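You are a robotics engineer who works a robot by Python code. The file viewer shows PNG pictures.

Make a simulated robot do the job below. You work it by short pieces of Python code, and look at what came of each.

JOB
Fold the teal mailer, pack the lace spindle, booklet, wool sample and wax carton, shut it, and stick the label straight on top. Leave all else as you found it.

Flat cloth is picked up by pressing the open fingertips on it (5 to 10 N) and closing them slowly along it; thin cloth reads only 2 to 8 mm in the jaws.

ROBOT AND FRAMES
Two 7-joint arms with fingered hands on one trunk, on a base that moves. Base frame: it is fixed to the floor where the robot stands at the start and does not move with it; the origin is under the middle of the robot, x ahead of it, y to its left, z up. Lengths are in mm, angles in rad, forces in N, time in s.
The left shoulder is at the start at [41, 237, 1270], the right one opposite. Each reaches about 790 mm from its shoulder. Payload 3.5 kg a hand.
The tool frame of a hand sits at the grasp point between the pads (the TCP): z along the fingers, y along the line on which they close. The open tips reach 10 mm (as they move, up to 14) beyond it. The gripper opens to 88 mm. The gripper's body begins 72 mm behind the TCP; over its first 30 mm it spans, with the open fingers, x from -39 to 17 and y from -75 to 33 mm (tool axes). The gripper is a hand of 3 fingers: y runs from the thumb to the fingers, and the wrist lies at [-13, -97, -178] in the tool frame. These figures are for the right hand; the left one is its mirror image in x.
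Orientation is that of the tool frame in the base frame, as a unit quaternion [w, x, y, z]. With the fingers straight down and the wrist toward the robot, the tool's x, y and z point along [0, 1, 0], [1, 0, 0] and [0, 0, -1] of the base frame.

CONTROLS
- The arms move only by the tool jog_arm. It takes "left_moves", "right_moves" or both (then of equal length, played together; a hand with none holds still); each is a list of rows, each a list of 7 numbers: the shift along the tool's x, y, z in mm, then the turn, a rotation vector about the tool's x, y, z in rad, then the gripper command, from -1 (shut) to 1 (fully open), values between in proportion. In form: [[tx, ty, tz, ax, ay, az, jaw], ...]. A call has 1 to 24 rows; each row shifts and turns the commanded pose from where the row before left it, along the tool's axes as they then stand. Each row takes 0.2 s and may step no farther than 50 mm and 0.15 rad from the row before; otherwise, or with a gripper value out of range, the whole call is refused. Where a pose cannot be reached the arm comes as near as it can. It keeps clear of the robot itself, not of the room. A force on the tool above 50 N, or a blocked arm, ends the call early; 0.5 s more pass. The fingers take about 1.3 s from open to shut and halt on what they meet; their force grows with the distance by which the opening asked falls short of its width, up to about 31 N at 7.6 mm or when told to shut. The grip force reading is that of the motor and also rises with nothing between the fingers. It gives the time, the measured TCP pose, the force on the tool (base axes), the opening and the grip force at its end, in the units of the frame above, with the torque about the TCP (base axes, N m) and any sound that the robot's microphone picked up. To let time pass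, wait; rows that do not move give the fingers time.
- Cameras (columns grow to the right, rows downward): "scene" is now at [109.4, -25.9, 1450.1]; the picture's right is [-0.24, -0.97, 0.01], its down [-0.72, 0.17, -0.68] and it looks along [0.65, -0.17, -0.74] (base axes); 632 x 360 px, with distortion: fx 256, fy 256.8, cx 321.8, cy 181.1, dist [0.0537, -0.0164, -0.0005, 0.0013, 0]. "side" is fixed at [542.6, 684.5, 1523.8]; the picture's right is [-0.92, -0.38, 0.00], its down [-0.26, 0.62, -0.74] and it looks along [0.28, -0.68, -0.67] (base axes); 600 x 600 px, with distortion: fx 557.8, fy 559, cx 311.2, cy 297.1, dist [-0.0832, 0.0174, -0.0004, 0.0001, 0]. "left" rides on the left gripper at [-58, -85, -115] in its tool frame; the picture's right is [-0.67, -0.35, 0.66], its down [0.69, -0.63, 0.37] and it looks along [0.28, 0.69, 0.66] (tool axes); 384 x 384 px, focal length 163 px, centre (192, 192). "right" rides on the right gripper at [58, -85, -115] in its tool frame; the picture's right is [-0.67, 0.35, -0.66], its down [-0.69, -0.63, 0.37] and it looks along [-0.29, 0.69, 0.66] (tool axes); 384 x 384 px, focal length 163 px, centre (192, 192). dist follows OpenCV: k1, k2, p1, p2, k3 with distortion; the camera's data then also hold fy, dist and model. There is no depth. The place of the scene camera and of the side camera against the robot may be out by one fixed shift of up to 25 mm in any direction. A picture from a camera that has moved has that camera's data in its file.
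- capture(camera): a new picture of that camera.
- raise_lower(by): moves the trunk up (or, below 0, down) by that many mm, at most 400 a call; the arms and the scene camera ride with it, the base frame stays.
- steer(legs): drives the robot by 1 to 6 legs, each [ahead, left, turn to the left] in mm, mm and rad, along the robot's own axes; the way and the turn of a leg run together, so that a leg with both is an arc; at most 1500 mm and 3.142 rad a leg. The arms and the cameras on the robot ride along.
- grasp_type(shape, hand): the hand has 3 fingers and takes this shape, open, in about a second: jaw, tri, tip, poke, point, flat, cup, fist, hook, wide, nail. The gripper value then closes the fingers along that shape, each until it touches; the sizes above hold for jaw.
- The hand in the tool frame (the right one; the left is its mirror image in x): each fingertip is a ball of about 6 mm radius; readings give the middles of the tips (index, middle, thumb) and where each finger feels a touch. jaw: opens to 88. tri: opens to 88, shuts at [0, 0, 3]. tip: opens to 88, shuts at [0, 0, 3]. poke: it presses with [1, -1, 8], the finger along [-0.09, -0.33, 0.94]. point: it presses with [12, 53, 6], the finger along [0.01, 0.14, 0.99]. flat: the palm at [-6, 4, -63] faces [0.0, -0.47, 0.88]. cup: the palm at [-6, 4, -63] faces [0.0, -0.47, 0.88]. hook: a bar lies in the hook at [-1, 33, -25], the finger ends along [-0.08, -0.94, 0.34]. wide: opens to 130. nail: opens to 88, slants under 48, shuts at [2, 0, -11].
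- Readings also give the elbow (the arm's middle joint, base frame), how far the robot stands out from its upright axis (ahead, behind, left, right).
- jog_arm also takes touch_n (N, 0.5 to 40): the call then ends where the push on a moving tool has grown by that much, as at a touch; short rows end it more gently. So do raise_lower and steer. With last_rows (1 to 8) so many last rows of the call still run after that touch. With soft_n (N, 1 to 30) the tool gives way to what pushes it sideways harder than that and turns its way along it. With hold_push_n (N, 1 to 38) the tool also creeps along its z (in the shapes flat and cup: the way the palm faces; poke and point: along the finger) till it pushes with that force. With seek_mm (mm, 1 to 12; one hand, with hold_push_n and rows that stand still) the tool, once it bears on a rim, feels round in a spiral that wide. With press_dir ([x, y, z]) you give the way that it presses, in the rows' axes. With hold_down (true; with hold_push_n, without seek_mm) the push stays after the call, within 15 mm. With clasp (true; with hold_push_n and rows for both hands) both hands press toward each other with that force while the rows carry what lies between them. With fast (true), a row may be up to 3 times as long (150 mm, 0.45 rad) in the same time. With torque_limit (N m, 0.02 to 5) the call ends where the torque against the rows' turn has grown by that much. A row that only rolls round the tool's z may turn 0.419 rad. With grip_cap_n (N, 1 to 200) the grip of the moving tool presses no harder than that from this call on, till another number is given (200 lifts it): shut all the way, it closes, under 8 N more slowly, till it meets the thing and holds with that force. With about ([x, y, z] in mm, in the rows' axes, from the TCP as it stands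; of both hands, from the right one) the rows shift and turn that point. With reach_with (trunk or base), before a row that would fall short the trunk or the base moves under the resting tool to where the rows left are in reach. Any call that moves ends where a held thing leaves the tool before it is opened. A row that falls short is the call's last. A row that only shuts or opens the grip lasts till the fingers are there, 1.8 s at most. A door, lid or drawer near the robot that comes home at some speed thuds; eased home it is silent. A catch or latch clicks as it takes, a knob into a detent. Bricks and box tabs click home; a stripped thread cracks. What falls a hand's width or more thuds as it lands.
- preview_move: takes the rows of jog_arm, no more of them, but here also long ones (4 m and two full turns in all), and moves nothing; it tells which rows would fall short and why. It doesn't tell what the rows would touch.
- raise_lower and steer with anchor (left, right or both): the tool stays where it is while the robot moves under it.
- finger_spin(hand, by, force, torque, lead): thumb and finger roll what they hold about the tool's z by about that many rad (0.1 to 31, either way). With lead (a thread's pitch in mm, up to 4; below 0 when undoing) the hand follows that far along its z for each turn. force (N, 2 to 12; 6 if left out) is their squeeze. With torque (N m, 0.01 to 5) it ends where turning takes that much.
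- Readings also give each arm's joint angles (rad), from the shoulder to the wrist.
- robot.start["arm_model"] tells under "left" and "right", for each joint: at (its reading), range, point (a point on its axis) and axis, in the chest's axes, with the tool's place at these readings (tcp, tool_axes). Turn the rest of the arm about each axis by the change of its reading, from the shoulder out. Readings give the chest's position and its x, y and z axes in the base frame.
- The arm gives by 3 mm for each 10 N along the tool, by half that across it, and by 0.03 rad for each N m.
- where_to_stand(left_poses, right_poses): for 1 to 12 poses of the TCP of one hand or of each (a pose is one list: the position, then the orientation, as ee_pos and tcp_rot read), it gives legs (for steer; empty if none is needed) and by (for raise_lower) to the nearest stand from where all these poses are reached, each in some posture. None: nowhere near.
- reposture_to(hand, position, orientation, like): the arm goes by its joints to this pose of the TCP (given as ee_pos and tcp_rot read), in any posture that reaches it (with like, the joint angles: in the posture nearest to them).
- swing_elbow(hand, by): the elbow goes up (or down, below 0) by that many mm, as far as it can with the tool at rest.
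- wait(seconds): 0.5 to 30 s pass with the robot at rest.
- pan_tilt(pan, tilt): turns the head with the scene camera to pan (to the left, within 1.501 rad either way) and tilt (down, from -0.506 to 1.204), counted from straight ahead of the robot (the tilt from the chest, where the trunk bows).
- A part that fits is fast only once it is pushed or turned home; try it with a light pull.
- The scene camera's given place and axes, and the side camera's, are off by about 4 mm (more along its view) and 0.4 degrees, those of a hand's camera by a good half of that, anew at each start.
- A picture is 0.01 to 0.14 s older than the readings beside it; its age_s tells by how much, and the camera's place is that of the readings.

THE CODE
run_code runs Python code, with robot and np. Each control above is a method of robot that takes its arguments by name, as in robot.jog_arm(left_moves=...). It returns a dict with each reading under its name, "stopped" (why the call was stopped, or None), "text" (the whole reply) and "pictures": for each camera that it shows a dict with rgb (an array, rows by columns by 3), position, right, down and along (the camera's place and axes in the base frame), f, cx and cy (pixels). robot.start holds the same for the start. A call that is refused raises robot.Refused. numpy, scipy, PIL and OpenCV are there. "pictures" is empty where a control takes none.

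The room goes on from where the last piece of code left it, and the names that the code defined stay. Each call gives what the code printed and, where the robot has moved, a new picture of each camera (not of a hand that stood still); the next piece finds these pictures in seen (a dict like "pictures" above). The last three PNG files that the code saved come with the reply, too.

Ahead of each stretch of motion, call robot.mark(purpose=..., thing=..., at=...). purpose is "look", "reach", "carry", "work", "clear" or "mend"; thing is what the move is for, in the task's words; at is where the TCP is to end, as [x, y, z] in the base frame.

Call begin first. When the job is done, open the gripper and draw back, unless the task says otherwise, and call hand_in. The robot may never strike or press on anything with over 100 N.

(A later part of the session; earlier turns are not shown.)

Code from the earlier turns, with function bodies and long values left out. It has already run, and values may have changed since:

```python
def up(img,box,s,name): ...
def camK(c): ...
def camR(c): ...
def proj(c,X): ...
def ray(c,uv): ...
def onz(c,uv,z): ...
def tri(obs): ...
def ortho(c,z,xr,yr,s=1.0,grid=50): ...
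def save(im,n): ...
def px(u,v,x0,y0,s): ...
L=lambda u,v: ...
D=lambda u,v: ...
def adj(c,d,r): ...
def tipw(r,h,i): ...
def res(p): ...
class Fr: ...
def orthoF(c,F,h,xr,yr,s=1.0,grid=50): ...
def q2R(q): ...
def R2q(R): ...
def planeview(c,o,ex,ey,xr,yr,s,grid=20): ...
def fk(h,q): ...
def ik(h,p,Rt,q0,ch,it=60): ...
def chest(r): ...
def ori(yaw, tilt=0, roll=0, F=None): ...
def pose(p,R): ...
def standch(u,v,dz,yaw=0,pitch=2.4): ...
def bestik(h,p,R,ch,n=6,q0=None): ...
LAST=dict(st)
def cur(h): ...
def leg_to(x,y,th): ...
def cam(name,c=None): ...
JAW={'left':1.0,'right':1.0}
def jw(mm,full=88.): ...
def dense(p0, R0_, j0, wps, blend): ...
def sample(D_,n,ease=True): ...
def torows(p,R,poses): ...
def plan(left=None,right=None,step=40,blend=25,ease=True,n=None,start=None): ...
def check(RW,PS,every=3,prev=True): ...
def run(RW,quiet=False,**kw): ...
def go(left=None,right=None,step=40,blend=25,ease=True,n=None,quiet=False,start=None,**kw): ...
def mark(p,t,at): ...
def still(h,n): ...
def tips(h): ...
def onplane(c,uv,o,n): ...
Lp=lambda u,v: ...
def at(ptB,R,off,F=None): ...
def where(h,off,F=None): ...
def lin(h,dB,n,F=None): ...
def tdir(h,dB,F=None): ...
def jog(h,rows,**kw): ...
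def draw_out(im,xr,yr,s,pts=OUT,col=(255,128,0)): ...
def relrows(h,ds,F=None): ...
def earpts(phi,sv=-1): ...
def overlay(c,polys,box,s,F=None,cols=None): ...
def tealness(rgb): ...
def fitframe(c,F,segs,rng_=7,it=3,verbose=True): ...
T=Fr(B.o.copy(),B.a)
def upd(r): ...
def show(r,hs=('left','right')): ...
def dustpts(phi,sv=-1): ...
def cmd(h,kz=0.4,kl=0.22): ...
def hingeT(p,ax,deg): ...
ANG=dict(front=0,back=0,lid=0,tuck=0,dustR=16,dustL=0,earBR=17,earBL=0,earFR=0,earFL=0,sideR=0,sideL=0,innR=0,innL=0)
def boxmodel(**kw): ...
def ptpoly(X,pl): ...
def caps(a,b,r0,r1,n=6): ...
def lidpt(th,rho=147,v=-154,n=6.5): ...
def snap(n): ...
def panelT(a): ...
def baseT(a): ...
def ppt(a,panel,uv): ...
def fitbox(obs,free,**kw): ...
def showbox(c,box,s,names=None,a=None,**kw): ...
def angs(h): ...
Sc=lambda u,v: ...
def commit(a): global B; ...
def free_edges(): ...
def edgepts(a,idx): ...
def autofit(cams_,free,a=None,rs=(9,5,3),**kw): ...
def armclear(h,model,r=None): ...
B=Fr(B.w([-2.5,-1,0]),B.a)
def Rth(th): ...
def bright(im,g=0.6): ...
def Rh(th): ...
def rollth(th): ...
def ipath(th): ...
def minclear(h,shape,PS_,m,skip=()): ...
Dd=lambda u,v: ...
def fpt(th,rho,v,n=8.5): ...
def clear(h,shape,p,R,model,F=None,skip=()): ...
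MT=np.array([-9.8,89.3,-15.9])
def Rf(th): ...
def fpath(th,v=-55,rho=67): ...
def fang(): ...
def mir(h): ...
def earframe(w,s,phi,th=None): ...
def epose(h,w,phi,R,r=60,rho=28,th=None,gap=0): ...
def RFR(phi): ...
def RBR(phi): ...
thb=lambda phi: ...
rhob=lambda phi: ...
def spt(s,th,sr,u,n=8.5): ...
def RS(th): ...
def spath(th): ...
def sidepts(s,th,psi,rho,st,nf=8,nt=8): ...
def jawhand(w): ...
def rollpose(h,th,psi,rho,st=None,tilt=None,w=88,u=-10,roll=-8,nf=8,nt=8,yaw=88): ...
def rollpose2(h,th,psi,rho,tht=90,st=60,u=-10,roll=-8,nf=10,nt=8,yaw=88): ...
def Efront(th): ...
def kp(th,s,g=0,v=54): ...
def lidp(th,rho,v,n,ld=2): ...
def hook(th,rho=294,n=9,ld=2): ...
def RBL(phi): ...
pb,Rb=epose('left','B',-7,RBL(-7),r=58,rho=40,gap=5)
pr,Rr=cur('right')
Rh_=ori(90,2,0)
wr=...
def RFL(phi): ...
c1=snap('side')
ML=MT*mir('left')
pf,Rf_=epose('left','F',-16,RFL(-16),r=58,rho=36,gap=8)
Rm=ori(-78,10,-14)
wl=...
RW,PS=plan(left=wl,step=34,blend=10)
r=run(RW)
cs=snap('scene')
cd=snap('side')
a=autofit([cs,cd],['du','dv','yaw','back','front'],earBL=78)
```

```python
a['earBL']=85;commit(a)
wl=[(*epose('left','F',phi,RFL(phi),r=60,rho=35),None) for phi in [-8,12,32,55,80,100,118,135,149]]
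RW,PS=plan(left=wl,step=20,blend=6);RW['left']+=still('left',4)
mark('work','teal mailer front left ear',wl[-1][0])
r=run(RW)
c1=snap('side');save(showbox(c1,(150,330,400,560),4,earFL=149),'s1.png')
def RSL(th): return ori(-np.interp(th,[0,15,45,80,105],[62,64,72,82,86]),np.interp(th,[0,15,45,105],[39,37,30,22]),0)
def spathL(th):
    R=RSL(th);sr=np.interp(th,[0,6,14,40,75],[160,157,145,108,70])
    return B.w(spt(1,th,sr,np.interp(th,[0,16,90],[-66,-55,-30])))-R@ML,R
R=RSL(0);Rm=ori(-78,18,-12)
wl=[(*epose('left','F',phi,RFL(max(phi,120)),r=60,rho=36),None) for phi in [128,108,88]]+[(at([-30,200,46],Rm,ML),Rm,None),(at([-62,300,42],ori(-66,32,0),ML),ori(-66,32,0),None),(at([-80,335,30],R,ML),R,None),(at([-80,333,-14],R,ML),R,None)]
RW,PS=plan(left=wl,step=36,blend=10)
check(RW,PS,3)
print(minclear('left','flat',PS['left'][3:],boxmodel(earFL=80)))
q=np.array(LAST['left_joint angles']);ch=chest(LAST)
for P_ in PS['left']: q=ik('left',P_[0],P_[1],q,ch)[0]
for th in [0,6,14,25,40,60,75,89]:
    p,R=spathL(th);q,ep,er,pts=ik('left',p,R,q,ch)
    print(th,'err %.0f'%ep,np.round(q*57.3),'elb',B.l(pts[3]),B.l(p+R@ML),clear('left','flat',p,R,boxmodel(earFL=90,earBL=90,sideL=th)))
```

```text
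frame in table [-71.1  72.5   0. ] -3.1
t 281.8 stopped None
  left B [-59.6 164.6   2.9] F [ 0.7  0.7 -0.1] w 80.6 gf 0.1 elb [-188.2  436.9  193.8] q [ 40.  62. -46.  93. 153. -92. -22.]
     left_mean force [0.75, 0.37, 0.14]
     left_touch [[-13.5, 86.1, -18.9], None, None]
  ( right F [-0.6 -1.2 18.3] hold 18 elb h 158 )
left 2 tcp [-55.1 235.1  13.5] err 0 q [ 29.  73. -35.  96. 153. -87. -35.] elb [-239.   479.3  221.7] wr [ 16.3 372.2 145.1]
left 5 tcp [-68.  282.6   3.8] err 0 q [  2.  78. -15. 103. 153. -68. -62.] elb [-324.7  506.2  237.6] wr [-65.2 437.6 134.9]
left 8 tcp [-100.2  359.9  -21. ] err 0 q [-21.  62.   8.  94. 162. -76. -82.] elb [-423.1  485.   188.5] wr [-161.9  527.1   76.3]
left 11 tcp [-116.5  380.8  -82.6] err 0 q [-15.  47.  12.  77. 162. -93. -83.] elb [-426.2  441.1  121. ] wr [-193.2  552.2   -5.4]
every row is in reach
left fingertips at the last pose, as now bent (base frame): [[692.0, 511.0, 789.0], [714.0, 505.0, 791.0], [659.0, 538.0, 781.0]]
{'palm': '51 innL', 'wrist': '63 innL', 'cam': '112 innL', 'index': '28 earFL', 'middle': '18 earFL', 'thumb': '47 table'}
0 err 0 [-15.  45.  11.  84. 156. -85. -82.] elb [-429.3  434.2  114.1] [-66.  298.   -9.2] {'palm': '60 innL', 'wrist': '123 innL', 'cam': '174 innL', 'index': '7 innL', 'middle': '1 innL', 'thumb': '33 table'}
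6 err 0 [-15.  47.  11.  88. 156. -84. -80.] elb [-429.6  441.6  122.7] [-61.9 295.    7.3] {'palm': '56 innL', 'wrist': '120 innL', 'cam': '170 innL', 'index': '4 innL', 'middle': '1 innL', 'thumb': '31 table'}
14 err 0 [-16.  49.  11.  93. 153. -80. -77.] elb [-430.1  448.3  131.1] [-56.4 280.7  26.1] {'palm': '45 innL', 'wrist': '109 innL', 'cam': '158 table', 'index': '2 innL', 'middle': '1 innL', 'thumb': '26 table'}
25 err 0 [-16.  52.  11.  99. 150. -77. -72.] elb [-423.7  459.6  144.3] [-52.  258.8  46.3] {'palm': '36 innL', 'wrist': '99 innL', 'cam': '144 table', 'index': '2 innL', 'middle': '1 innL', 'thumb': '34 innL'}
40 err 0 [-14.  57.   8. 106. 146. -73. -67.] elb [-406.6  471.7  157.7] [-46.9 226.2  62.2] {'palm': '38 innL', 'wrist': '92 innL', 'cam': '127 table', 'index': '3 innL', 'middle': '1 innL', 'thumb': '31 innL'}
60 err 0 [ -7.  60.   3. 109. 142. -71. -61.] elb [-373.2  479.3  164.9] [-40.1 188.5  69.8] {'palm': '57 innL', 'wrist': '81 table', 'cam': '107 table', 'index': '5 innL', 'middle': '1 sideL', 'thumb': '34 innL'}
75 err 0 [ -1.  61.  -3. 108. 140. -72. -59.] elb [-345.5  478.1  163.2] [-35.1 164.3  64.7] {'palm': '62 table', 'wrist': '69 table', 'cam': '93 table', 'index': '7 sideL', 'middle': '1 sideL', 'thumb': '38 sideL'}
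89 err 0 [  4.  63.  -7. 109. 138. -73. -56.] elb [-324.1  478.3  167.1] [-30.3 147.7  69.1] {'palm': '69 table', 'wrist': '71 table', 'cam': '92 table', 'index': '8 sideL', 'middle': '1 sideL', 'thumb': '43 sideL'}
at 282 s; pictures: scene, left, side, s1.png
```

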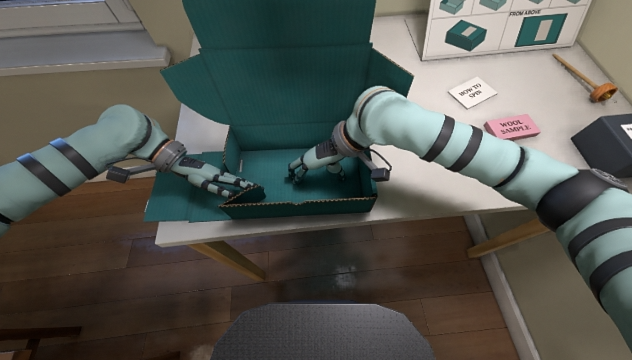

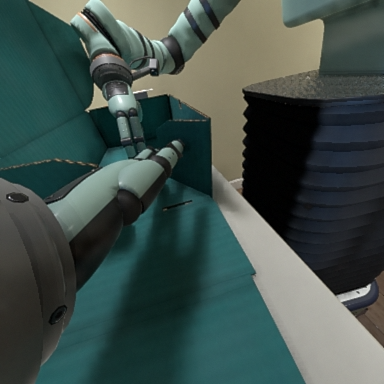

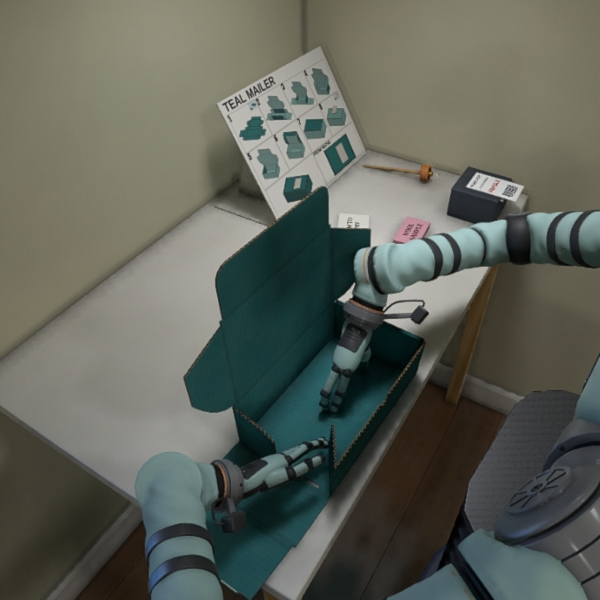

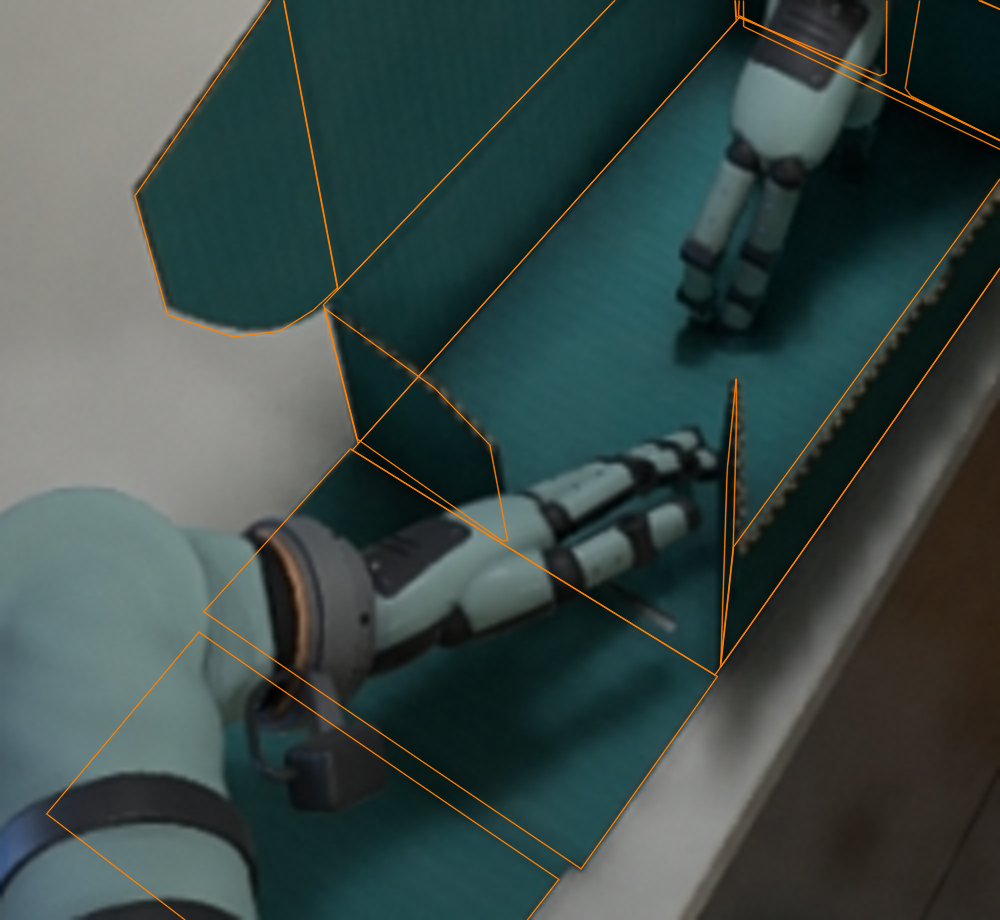

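```python
cs=snap('scene');cr=snap('right')
for z in [0,200,450,900]: print(z,B.l(onz(cs,np.array([(80,326),(45,333),(170,352)]),z)).tolist())
save(bright(cs['rgb'][280:360,0:240]).repeat(5,0).repeat(5,1) if True else None,'s1.png');up(cr['rgb'],(0,0,260,140),4,'s2.png')
for z in [450,900]: print(z,proj(cr,onz(cs,np.array([(80,326)]),z)))
print(proj(cr,onz(cs,np.array([(80,326)]),200)),proj(cr,onz(cs,np.array([(80,326)]),0)))
```

```text
0 [[-228.104439402501, 1003.8934072698577, -802.5398910426268], [-244.7395751071173, 1139.7680713973828, -802.5398910426268], [-349.4378933975694, 604.1870215923882, -802.5398910426268]]
200 [[-232.97448689966654, 844.2830913907583, -602.5398910426268], [-247.0391556099277, 959.162354836821, -602.5398910426268], [-335.5594530949688, 506.3394763970223, -602.5398910426268]]
450 [[-239.06204627112368, 644.7701965418842, -352.5398910426267], [-249.91363123844047, 733.4052091361191, -352.53989104262683], [-318.211402716718, 384.0300449028148, -352.53989104262683]]
900 [[-250.01965313974634, 285.6469858139111, 97.4601089573731], [-255.08768736976361, 327.0423468748554, 97.4601089573731], [-286.9849120358665, 163.87306821324128, 97.4601089573731]]
450 [[153.9 107.9]]
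900 [[187.5 -45.8]]
[[149.6 127.6]] [[147.6 136.9]]
at 285 s; pictures: s1.png, s2.png
```

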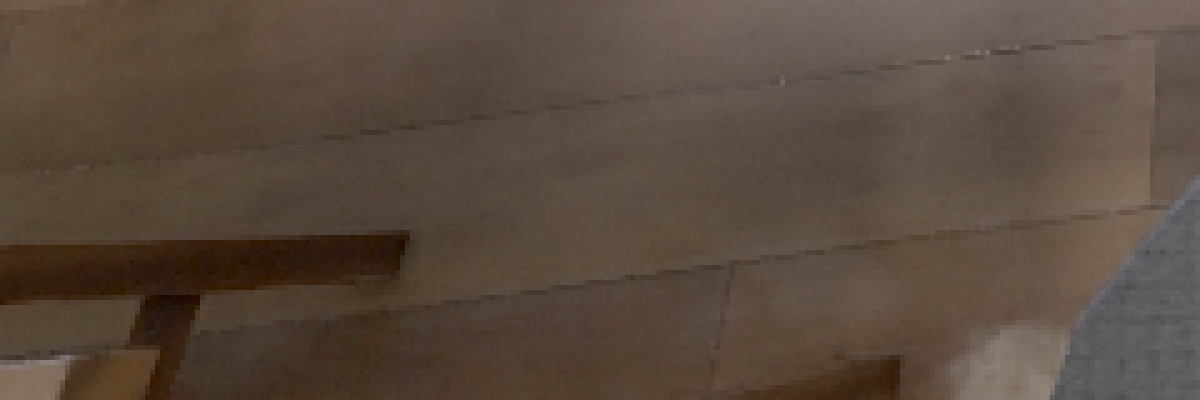

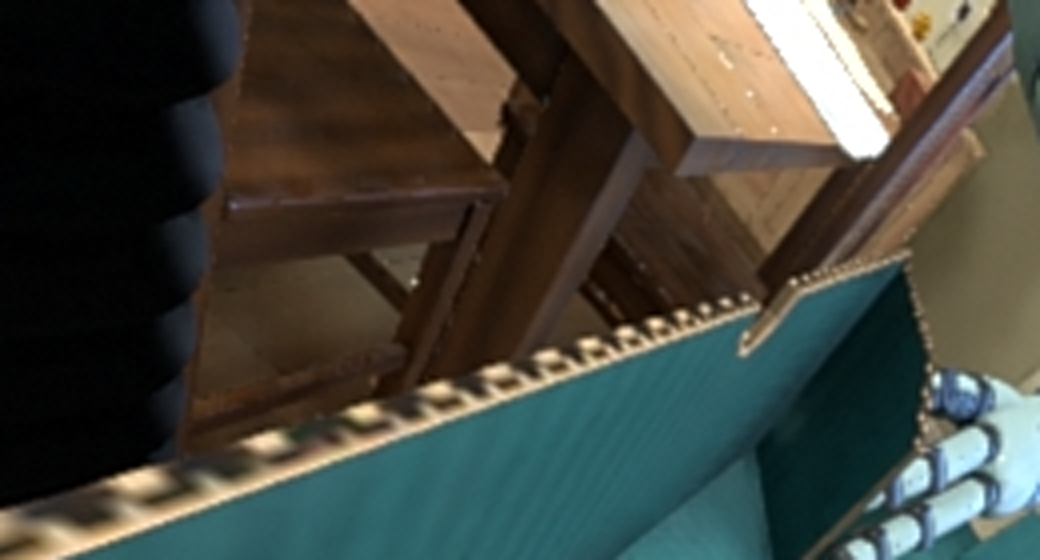

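```python
print(B.l(cr['position']))
for nm,uv in [('table corner top',(174,35)),('table corner low',(170,43.5)),('table far corner',(218,40)),('seat corner',(126,46)),('seat other',(56,50)),('chair post',(215,45)),('post top',(250,8))]:
    d=ray(cr,uv)[0]@B.R
    print(nm,np.round(d,3),[np.round(B.l(cr['position'])+d*t).tolist() for t in (600,900,1200)])
up(cr['rgb'],(0,0,384,384),3,'s2.png')
up(seen['left']['rgb'],(0,0,384,384),2,'s1.png')
```

```text
[ -65.1 -125.   120.2]
table corner top [-0.3  0.9 -0.2] [[-255.0, 425.0, -24.0], [-350.0, 701.0, -97.0], [-445.0, 976.0, -169.0]]
table corner low [-0.3  0.9 -0.3] [[-251.0, 421.0, -44.0], [-344.0, 694.0, -126.0], [-438.0, 967.0, -208.0]]
table far corner [-0.2  1.  -0.1] [[-170.0, 461.0, 48.0], [-222.0, 755.0, 12.0], [-274.0, 1048.0, -24.0]]
seat corner [-0.4  0.8 -0.4] [[-318.0, 363.0, -119.0], [-445.0, 608.0, -239.0], [-572.0, 852.0, -359.0]]
seat other [-0.6  0.6 -0.5] [[-395.0, 253.0, -208.0], [-560.0, 443.0, -373.0], [-725.0, 632.0, -537.0]]
chair post [-0.2  1.  -0.1] [[-168.0, 460.0, 36.0], [-219.0, 753.0, -6.0], [-270.0, 1045.0, -48.0]]
post top [-0.2  1.   0. ] [[-159.0, 467.0, 136.0], [-207.0, 763.0, 145.0], [-254.0, 1060.0, 153.0]]
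at 285 s; pictures: s2.png, s1.png
```

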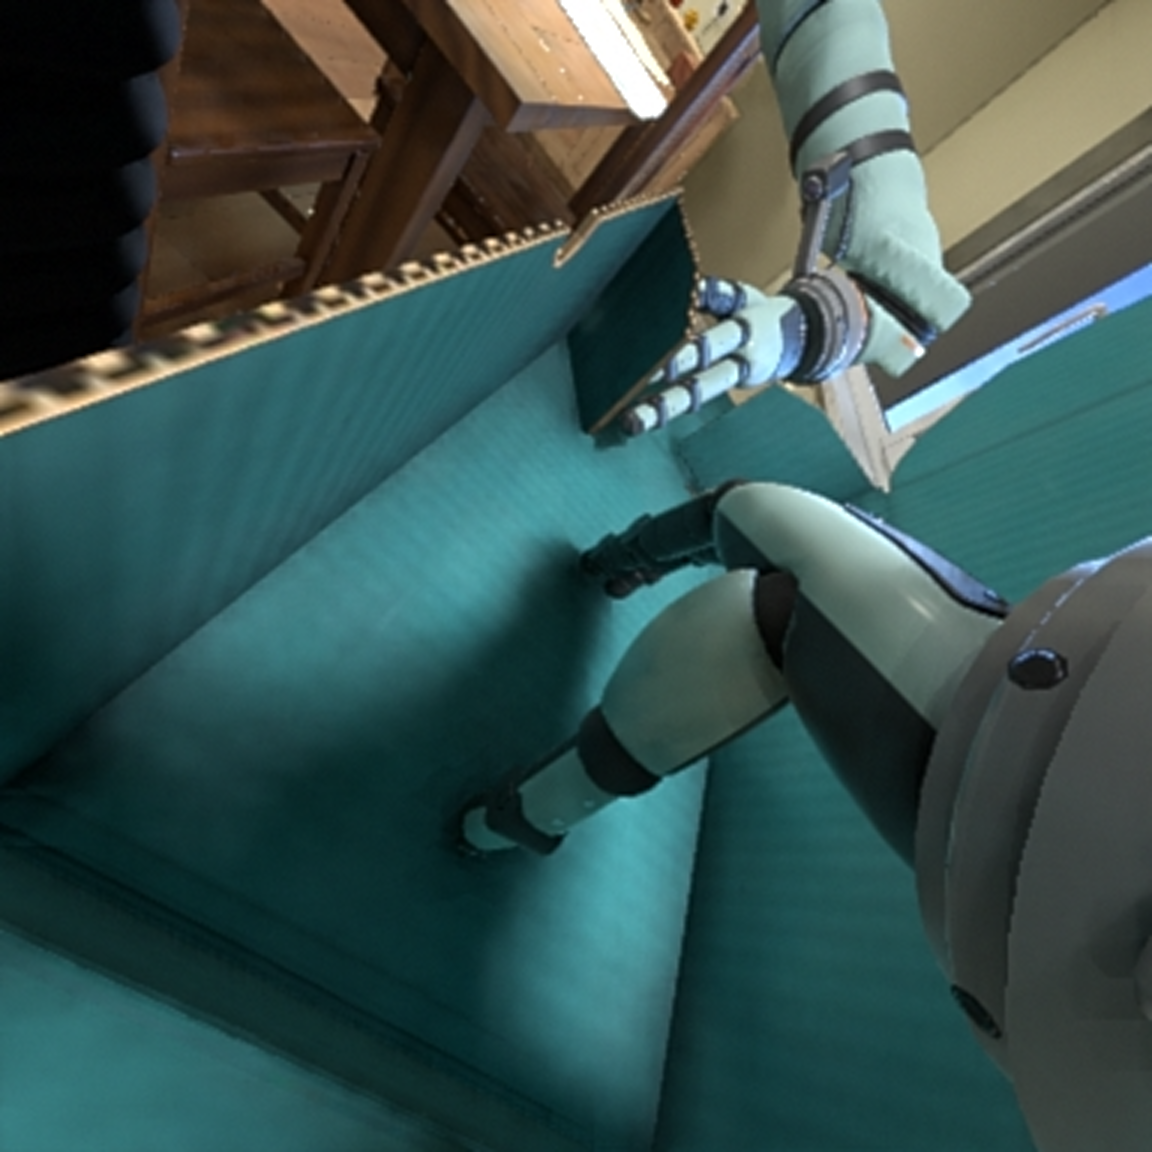

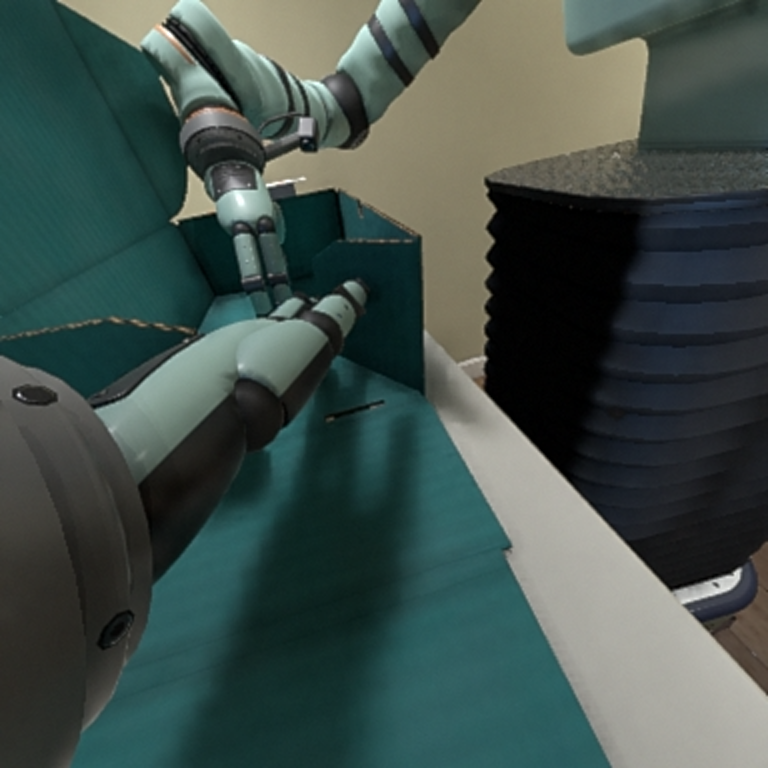

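```python
def RSL(th): return ori(-np.interp(th,[0,15,45,80,105],[66,67,73,82,86]),np.interp(th,[0,15,45,105],[30,31,29,22]),0)
R=RSL(0);Rm=ori(-78,16,-12)
wl=[(*epose('left','F',phi,RFL(max(phi,120)),r=60,rho=36),None) for phi in [128,108,88]]+[(at([-30,200,46],Rm,ML),Rm,None),(at([-58,300,42],ori(-68,24,0),ML),ori(-68,24,0),None),(at([-76,333,30],R,ML),R,None),(at([-76,331,-16],R,ML),R,None)]
RW,PS=plan(left=wl,step=36,blend=10)
check(RW,PS,3)
print(minclear('left','flat',PS['left'][3:],boxmodel(earFL=80)),'cam',B.l(wl[-1][0]+R@[-58,-85,-115]))
mark('reach','teal mailer left side panel',wl[-1][0])
r=run(RW)
cs=snap('scene');cd=snap('side');cl=snap('left')
a=autofit([cs,cd],['du','dv','yaw','back','front'],earFL=80)
edge=[B.l(T.w([[-176,-200,-2],[-176,358,-2],[200,358,-2]]))]
m=boxmodel(earFL=80);tp=tips('left');print(tp)
save(overlay(cd,edge+[m[k] for k in('innL','sideL','earFL','earBL')]+[[x+[0,-6,0],x+[0,6,0]] for x in tp],(130,400,380,600),5),'s2.png')
```

```text
left 2 tcp [-54.3 232.1  14.3] err 0 q [ 31.  72. -37.  96. 154. -88. -33.] elb [-232.7  476.3  220.8] wr [ 22.1 367.  145.4]
left 5 tcp [-64.5 275.7   8.9] err 0 q [  7.  79. -18. 104. 150. -69. -56.] elb [-309.1  505.6  243.9] wr [-51.1 423.6 147.4]
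left 8 tcp [-97.9 369.7 -11.9] err 0 q [-22.  72.   5.  97. 162. -69. -84.] elb [-405.   504.9  234.9] wr [-147.7  525.3  108.6]
left 11 tcp [-113.2  390.4  -74.4] err 0 q [-16.  58.   5.  82. 160. -84. -85.] elb [-414.2  473.7  163.3] wr [-171.8  553.6   31.1]
every row is in reach
left fingertips at the last pose, as now bent (base frame): [[697.0, 508.0, 787.0], [717.0, 502.0, 789.0], [665.0, 540.0, 786.0]]
{'palm': '57 innL', 'wrist': '64 innL', 'cam': '114 innL', 'index': '23 earFL', 'middle': '13 earFL', 'thumb': '52 table'} cam [-219.5  486.6  -17.3]
t 289.6 stopped None
  left B [-113.7  390.   -73.2] F [ 0.7 -1.  -0.2] w 80.6 gf 0.0 elb [-422.   450.6  130.2] q [-15.  49.  15.  83. 153. -93. -76.]
  ( right F [-0.9 -1.7 17.8] hold 18 elb h 153 )
{'du': 0.1, 'dv': 0.7, 'yaw': -0.0, 'back': 85.6, 'front': 88.1} n [169, 178] mad 0.59
[[ -98.4  331.   -14.6]
 [ -77.6  330.7  -11.6]
 [-135.5  356.6  -14.7]]
at 290 s; pictures: scene, left, side, s2.png
```

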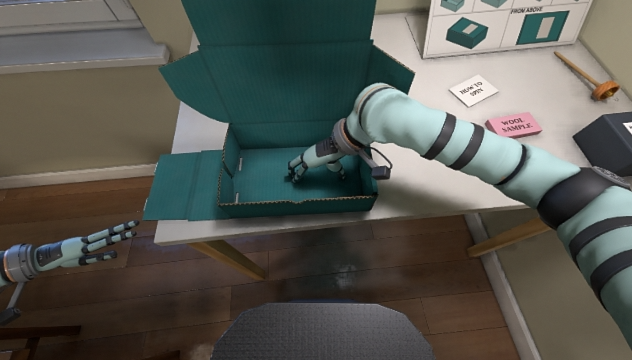

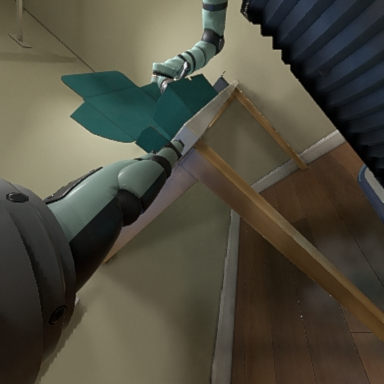

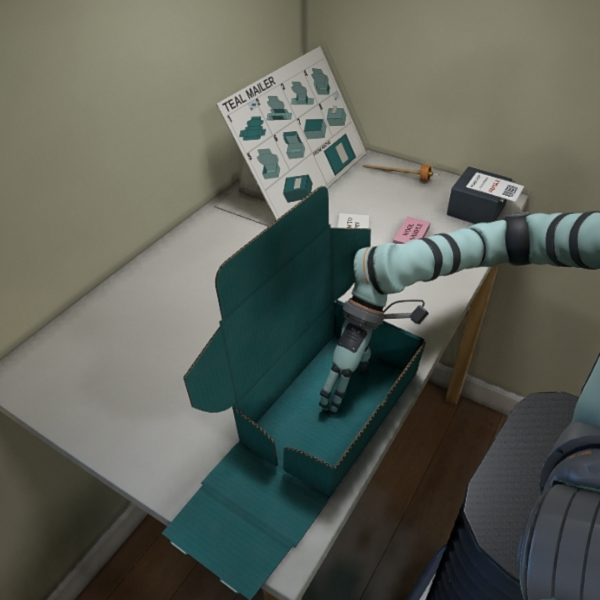

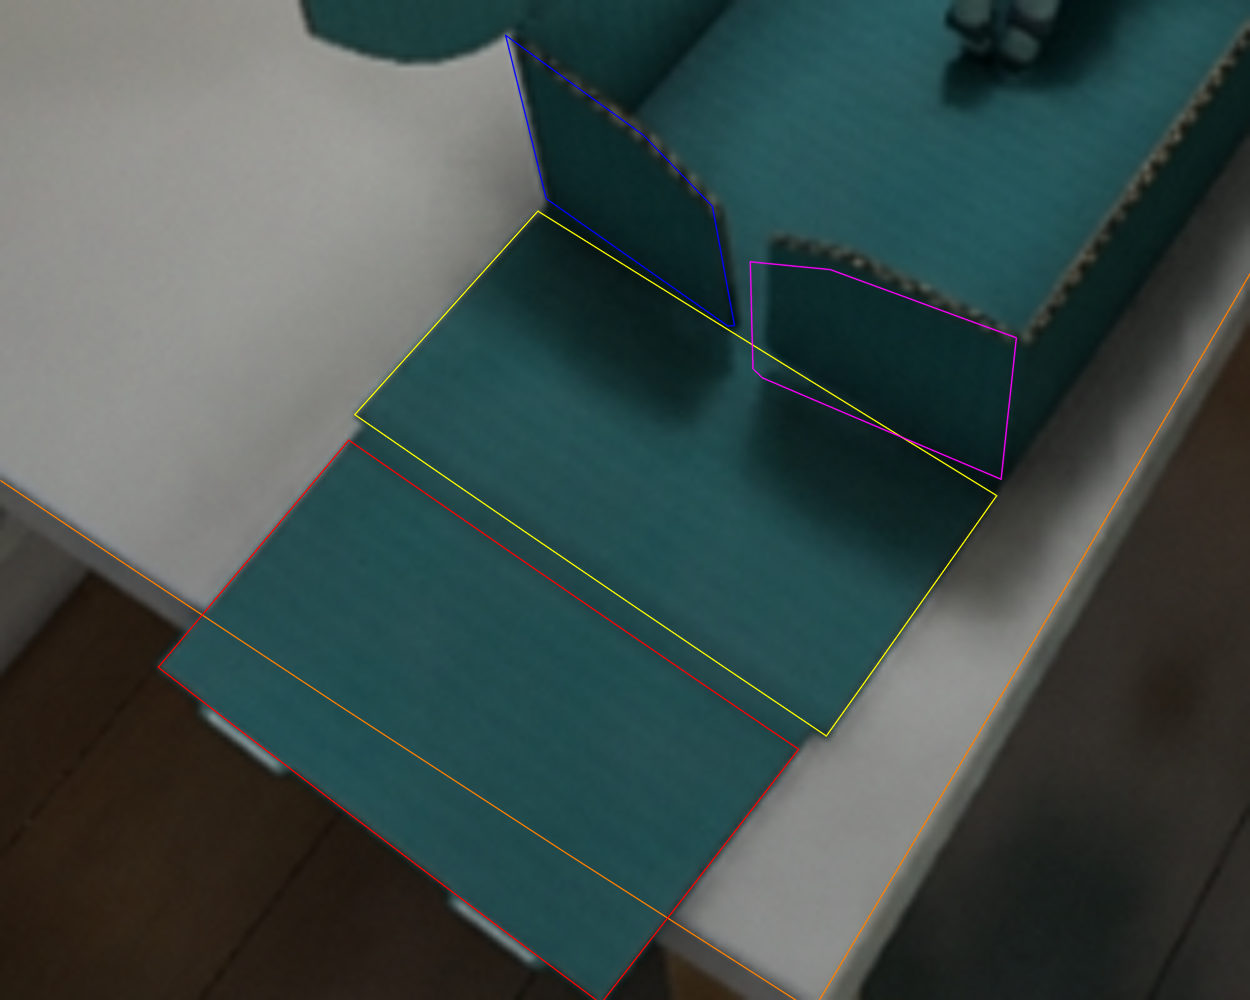

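```python
ANG['earFL']=88
print(LAST['left_fingertips']);ML=np.array(LAST['left_fingertips'][1],float)
def spathL(th):
    R=RSL(th);sr=np.interp(th,[0,6,14,40,75],[160,157,145,108,70])
    return B.w(spt(1,th,sr,np.interp(th,[0,16,90],[-62,-52,-30])))-R@ML,R
R=RSL(0)
wl=[(at([-70,316,-17],R,ML),R,None),(at([-62,299,-16],R,ML),R,None)]+[(*spathL(th),None) for th in [2,6,13,22,33,46,60,75,89]]
RW,PS=plan(left=wl,step=20,blend=4);RW['left']+=still('left',4)
mark('work','teal mailer left side wall',wl[-1][0])
r=run(RW)
cs=snap('scene');cd=snap('side')
a=autofit([cs,cd],['du','dv','yaw','back','sideL','innL'],sideL=89,earFL=90,earBL=90)
save(showbox(cs,(130,60,430,260),4,a=a),'s1.png')
```

```text
[[-10.0, 81.5, -20.4], [8.9, 90.5, -18.6], [-33.4, 48.2, -39.7]]
t 294.0 stopped None
  left B [-46.8 222.3  18.1] F [-1.8  1.1 11. ] w 80.6 gf 0.1 elb [-331.   462.8  142. ] q [  4.  57.  -1. 109. 137. -80. -52.]
     left_mean force [-2.49, 1.66, 8.26]
     left_touch [None, [8.5, 100.2, -22.4], None]
  ( right F [-0.2 -1.8 18.3] hold 18 elb h 153 )
{'du': -0.3, 'dv': 0.2, 'yaw': -0.0, 'back': 85.5, 'sideL': 87.7, 'innL': 1.9} n [124, 144] mad 0.67
at 294 s; pictures: scene, left, side, s1.png
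```

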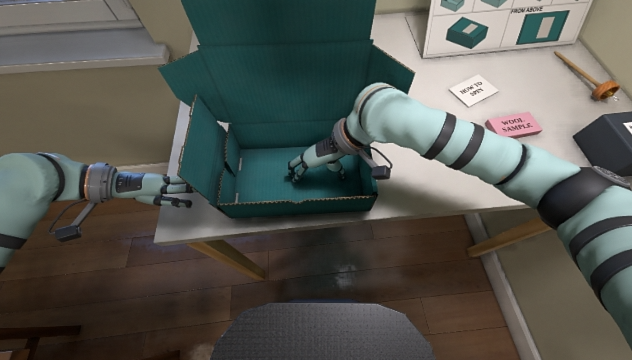

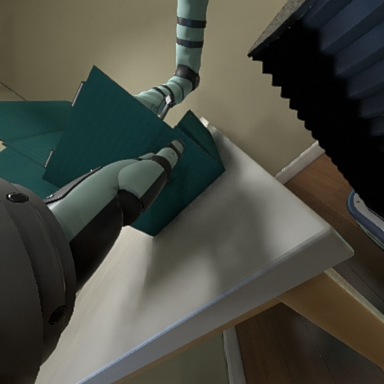

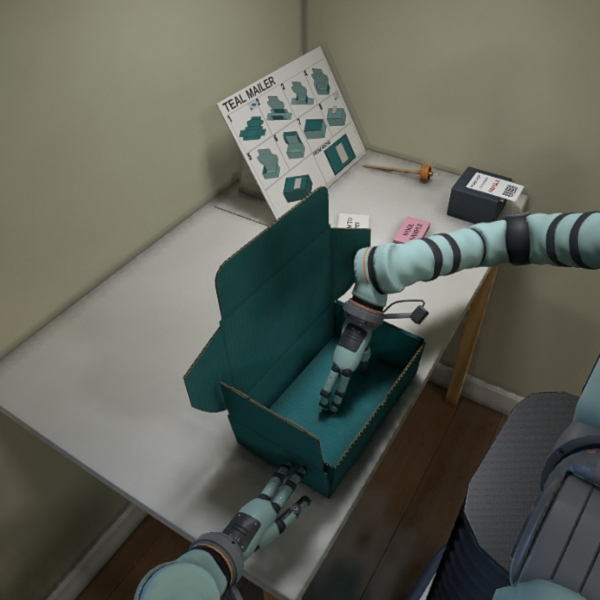

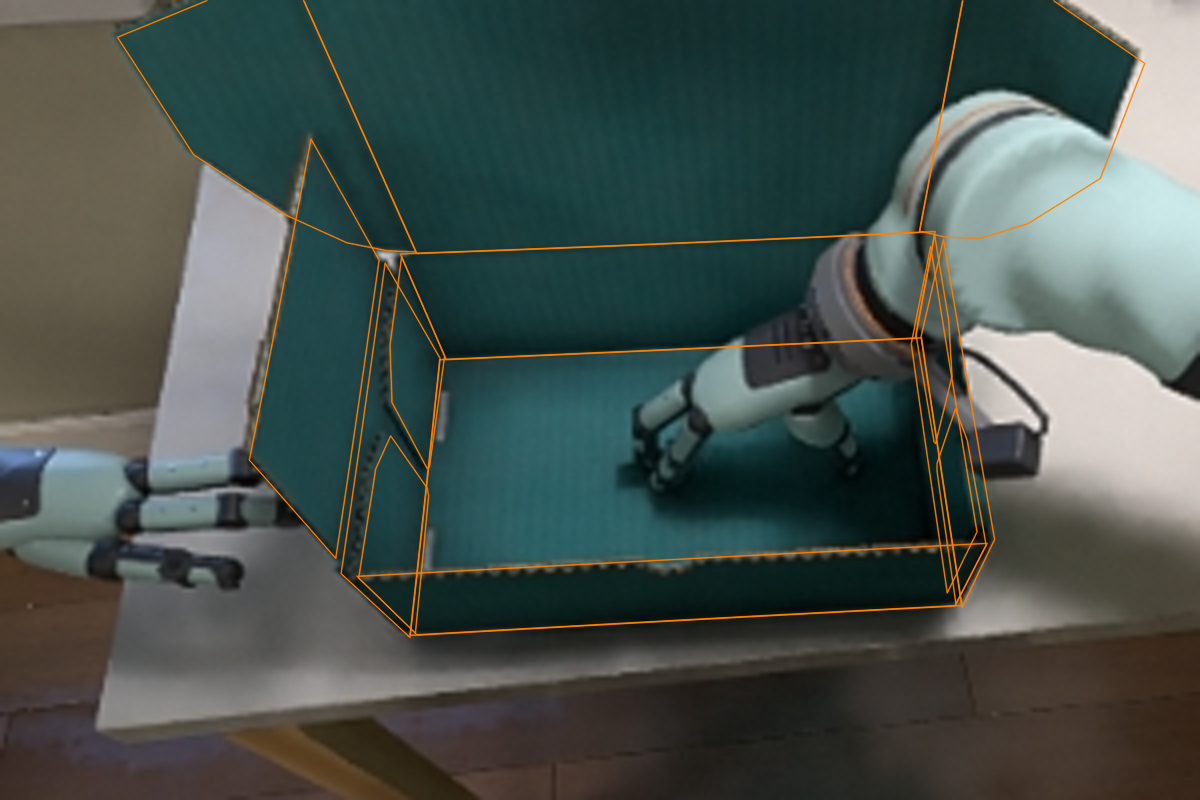

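```python
p,R=cur('left');print(B.l(p+R@np.array(LAST['left_touch'][1])),tips('left'),LAST['left_fingertips'])
Rq=ori(-74,33,4);pq=B.w([-32,350,58])
wl=[]
for th,sr in [(84,80),(72,78),(58,76),(44,74),(34,80)]:
    R=RSL(th);wl.append((B.w(spt(1,th,sr,-34,n=10))-R@ML,R,None))
wl+=[(at([-34,262,70],Rq,ML),Rq,None),(pq,Rq,None)]
RW,PS=plan(left=wl,step=24,blend=8,start={'left':cmd('left')})
check(RW,PS,3)
for p,R,j in PS['left']: print(B.l(p+R@ML),clear('left','flat',p,R,boxmodel(sideL=43)))
print(clear('left','jaw',pq,Rq,boxmodel(sideL=43)))
```

```text
[-30.5 142.7  81.4] [[-50.5 158.1  71.2]
 [-30.7 148.3  77.5]
 [-77.9 192.3  74.2]] [[-9.9, 80.1, -20.9], [8.9, 93.5, -21.3], [-33.4, 48.2, -39.7]]
left 2 tcp [-59.9 254.8  -1.4] err 0 q [ -5.  54.   5. 106. 138. -77. -57.] elb [-371.8  461.3  133.4] wr [-88.1 421.3 111.3]
left 5 tcp [-60.3 300.7  -8.9] err 0 q [ -8.  52.  10.  99. 145. -83. -65.] elb [-389.   457.5  129.8] wr [-104.4  471.1   92.4]
left 8 tcp [-41.3 340.1  37.6] err 0 q [ -5.  58.  14.  93. 156. -90. -64.] elb [-368.8  475.9  155.9] wr [-84.6 513.  134.7]
left 10 tcp [-32. 350.  58.] err 0 q [ -4.  61.  15.  92. 159. -91. -62.] elb [-359.6  482.4  167.5] wr [-75.4 522.9 155.1]
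every row is in reach
left fingertips at the last pose, as now bent (base frame): [[755.0, 452.0, 923.0], [774.0, 444.0, 927.0], [728.0, 488.0, 921.0]]
[-33.1 155.5  75.4] {'palm': '-14 innL', 'wrist': '27 innL', 'cam': '70 innL', 'index': '-8 innL', 'middle': '-7 innL', 'thumb': '-8 innL'}
[-34.  173.   69.1] {'palm': '3 innL', 'wrist': '45 innL', 'cam': '89 innL', 'index': '-6 innL', 'middle': '-8 innL', 'thumb': '-1 innL'}
[-34.  187.5  57. ] {'palm': '23 innL', 'wrist': '63 innL', 'cam': '96 table', 'index': '-4 sideL', 'middle': '-7 sideL', 'thumb': '11 innL'}
[-34.  200.2  42.6] {'palm': '37 table', 'wrist': '65 table', 'cam': '95 table', 'index': '7 sideL', 'middle': '5 sideL', 'thumb': '28 innL'}
[-34.  219.2  41.9] {'palm': '39 table', 'wrist': '79 table', 'cam': '108 table', 'index': '21 innL', 'middle': '19 sideL', 'thumb': '28 table'}
[-34.  238.4  54.6] {'palm': '58 table', 'wrist': '101 table', 'cam': '129 table', 'index': '25 innL', 'middle': '22 innL', 'thumb': '42 table'}
[-33.9 257.6  67.3] {'palm': '73 innL', 'wrist': '123 table', 'cam': '149 table', 'index': '30 innL', 'middle': '26 innL', 'thumb': '54 innL'}
[-27.4 269.   84.4] {'palm': '77 innL', 'wrist': '138 innL', 'cam': '164 table', 'index': '25 innL', 'middle': '21 innL', 'thumb': '49 innL'}
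[-19.  278.1 103. ] {'palm': '83 innL', 'wrist': '145 innL', 'cam': '178 table', 'index': '18 innL', 'middle': '14 innL', 'thumb': '46 innL'}
[-12.6 284.8 116.9] {'palm': '89 innL', 'wrist': '152 innL', 'cam': '189 innL', 'index': '19 innL', 'middle': '15 innL', 'thumb': '49 innL'}
[ -9.7 288.  123.4] {'palm': '93 innL', 'wrist': '155 innL', 'cam': '191 innL', 'index': '22 innL', 'middle': '18 innL', 'thumb': '51 innL'}
{'palm': '93 innL', 'wrist': '155 innL', 'cam': '191 innL', 'index': '47 innL', 'middle': '49 innL', 'thumb': '105 table'}
at 297 s; pictures: scene, side
```

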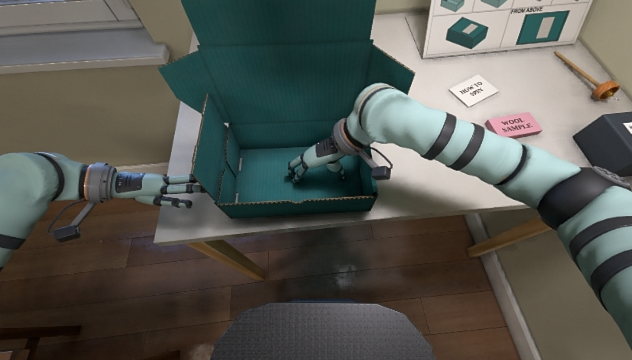

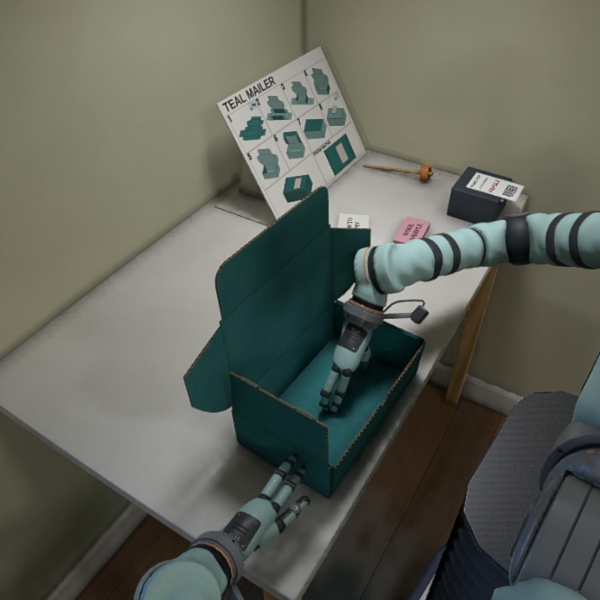

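```python
wl=[]
for th,sr in [(84,81),(72,81),(58,81),(44,81),(33,84)]:
    R=RSL(th);wl.append((B.w(spt(1,th,sr,-32,n=9))-R@ML,R,None))
Rq=ori(-74,33,4);pq=B.w([-28,348,56])
wl+=[(at([-30,262,68],Rq,ML),Rq,None),(pq,Rq,None)]
mark('reach','teal mailer left inner wall',rollpose('left',36,0,60,None,36,88,-14,-6,8,8,78)[0])
r=go(left=wl,step=24,blend=8,start={'left':cmd('left')})
r=upd(robot.grasp_type(shape='jaw',hand='left'));JAW['left']=1.0
cs=snap('scene');cd=snap('side')
a=autofit([cs,cd],['du','dv','yaw','back','sideL','innL'],sideL=45,earFL=88,earBL=86,rs=(14,9,5,3))
save(showbox(cs,(130,60,430,260),4,a=a),'s1.png');save(showbox(cd,(130,330,400,600),4,a=a),'s2.png')
```

```text
t 299.3 stopped None
  left B [-26.4 347.1  59.7] F [ 0.1 -0.3  0.7] w 80.6 gf 0.1 elb [-355.7  483.7  170.3] q [ -4.  61.  15.  94. 156. -90. -60.]
  ( right F [-0.5 -2.2 18.1] hold 18 elb h 156 )
{'du': 0.3, 'dv': 1.0, 'yaw': -0.1, 'back': 85.7, 'sideL': 44.3, 'innL': -0.5} n [164, 177] mad 0.58
at 301 s; pictures: scene, left, side, s1.png, s2.png
```

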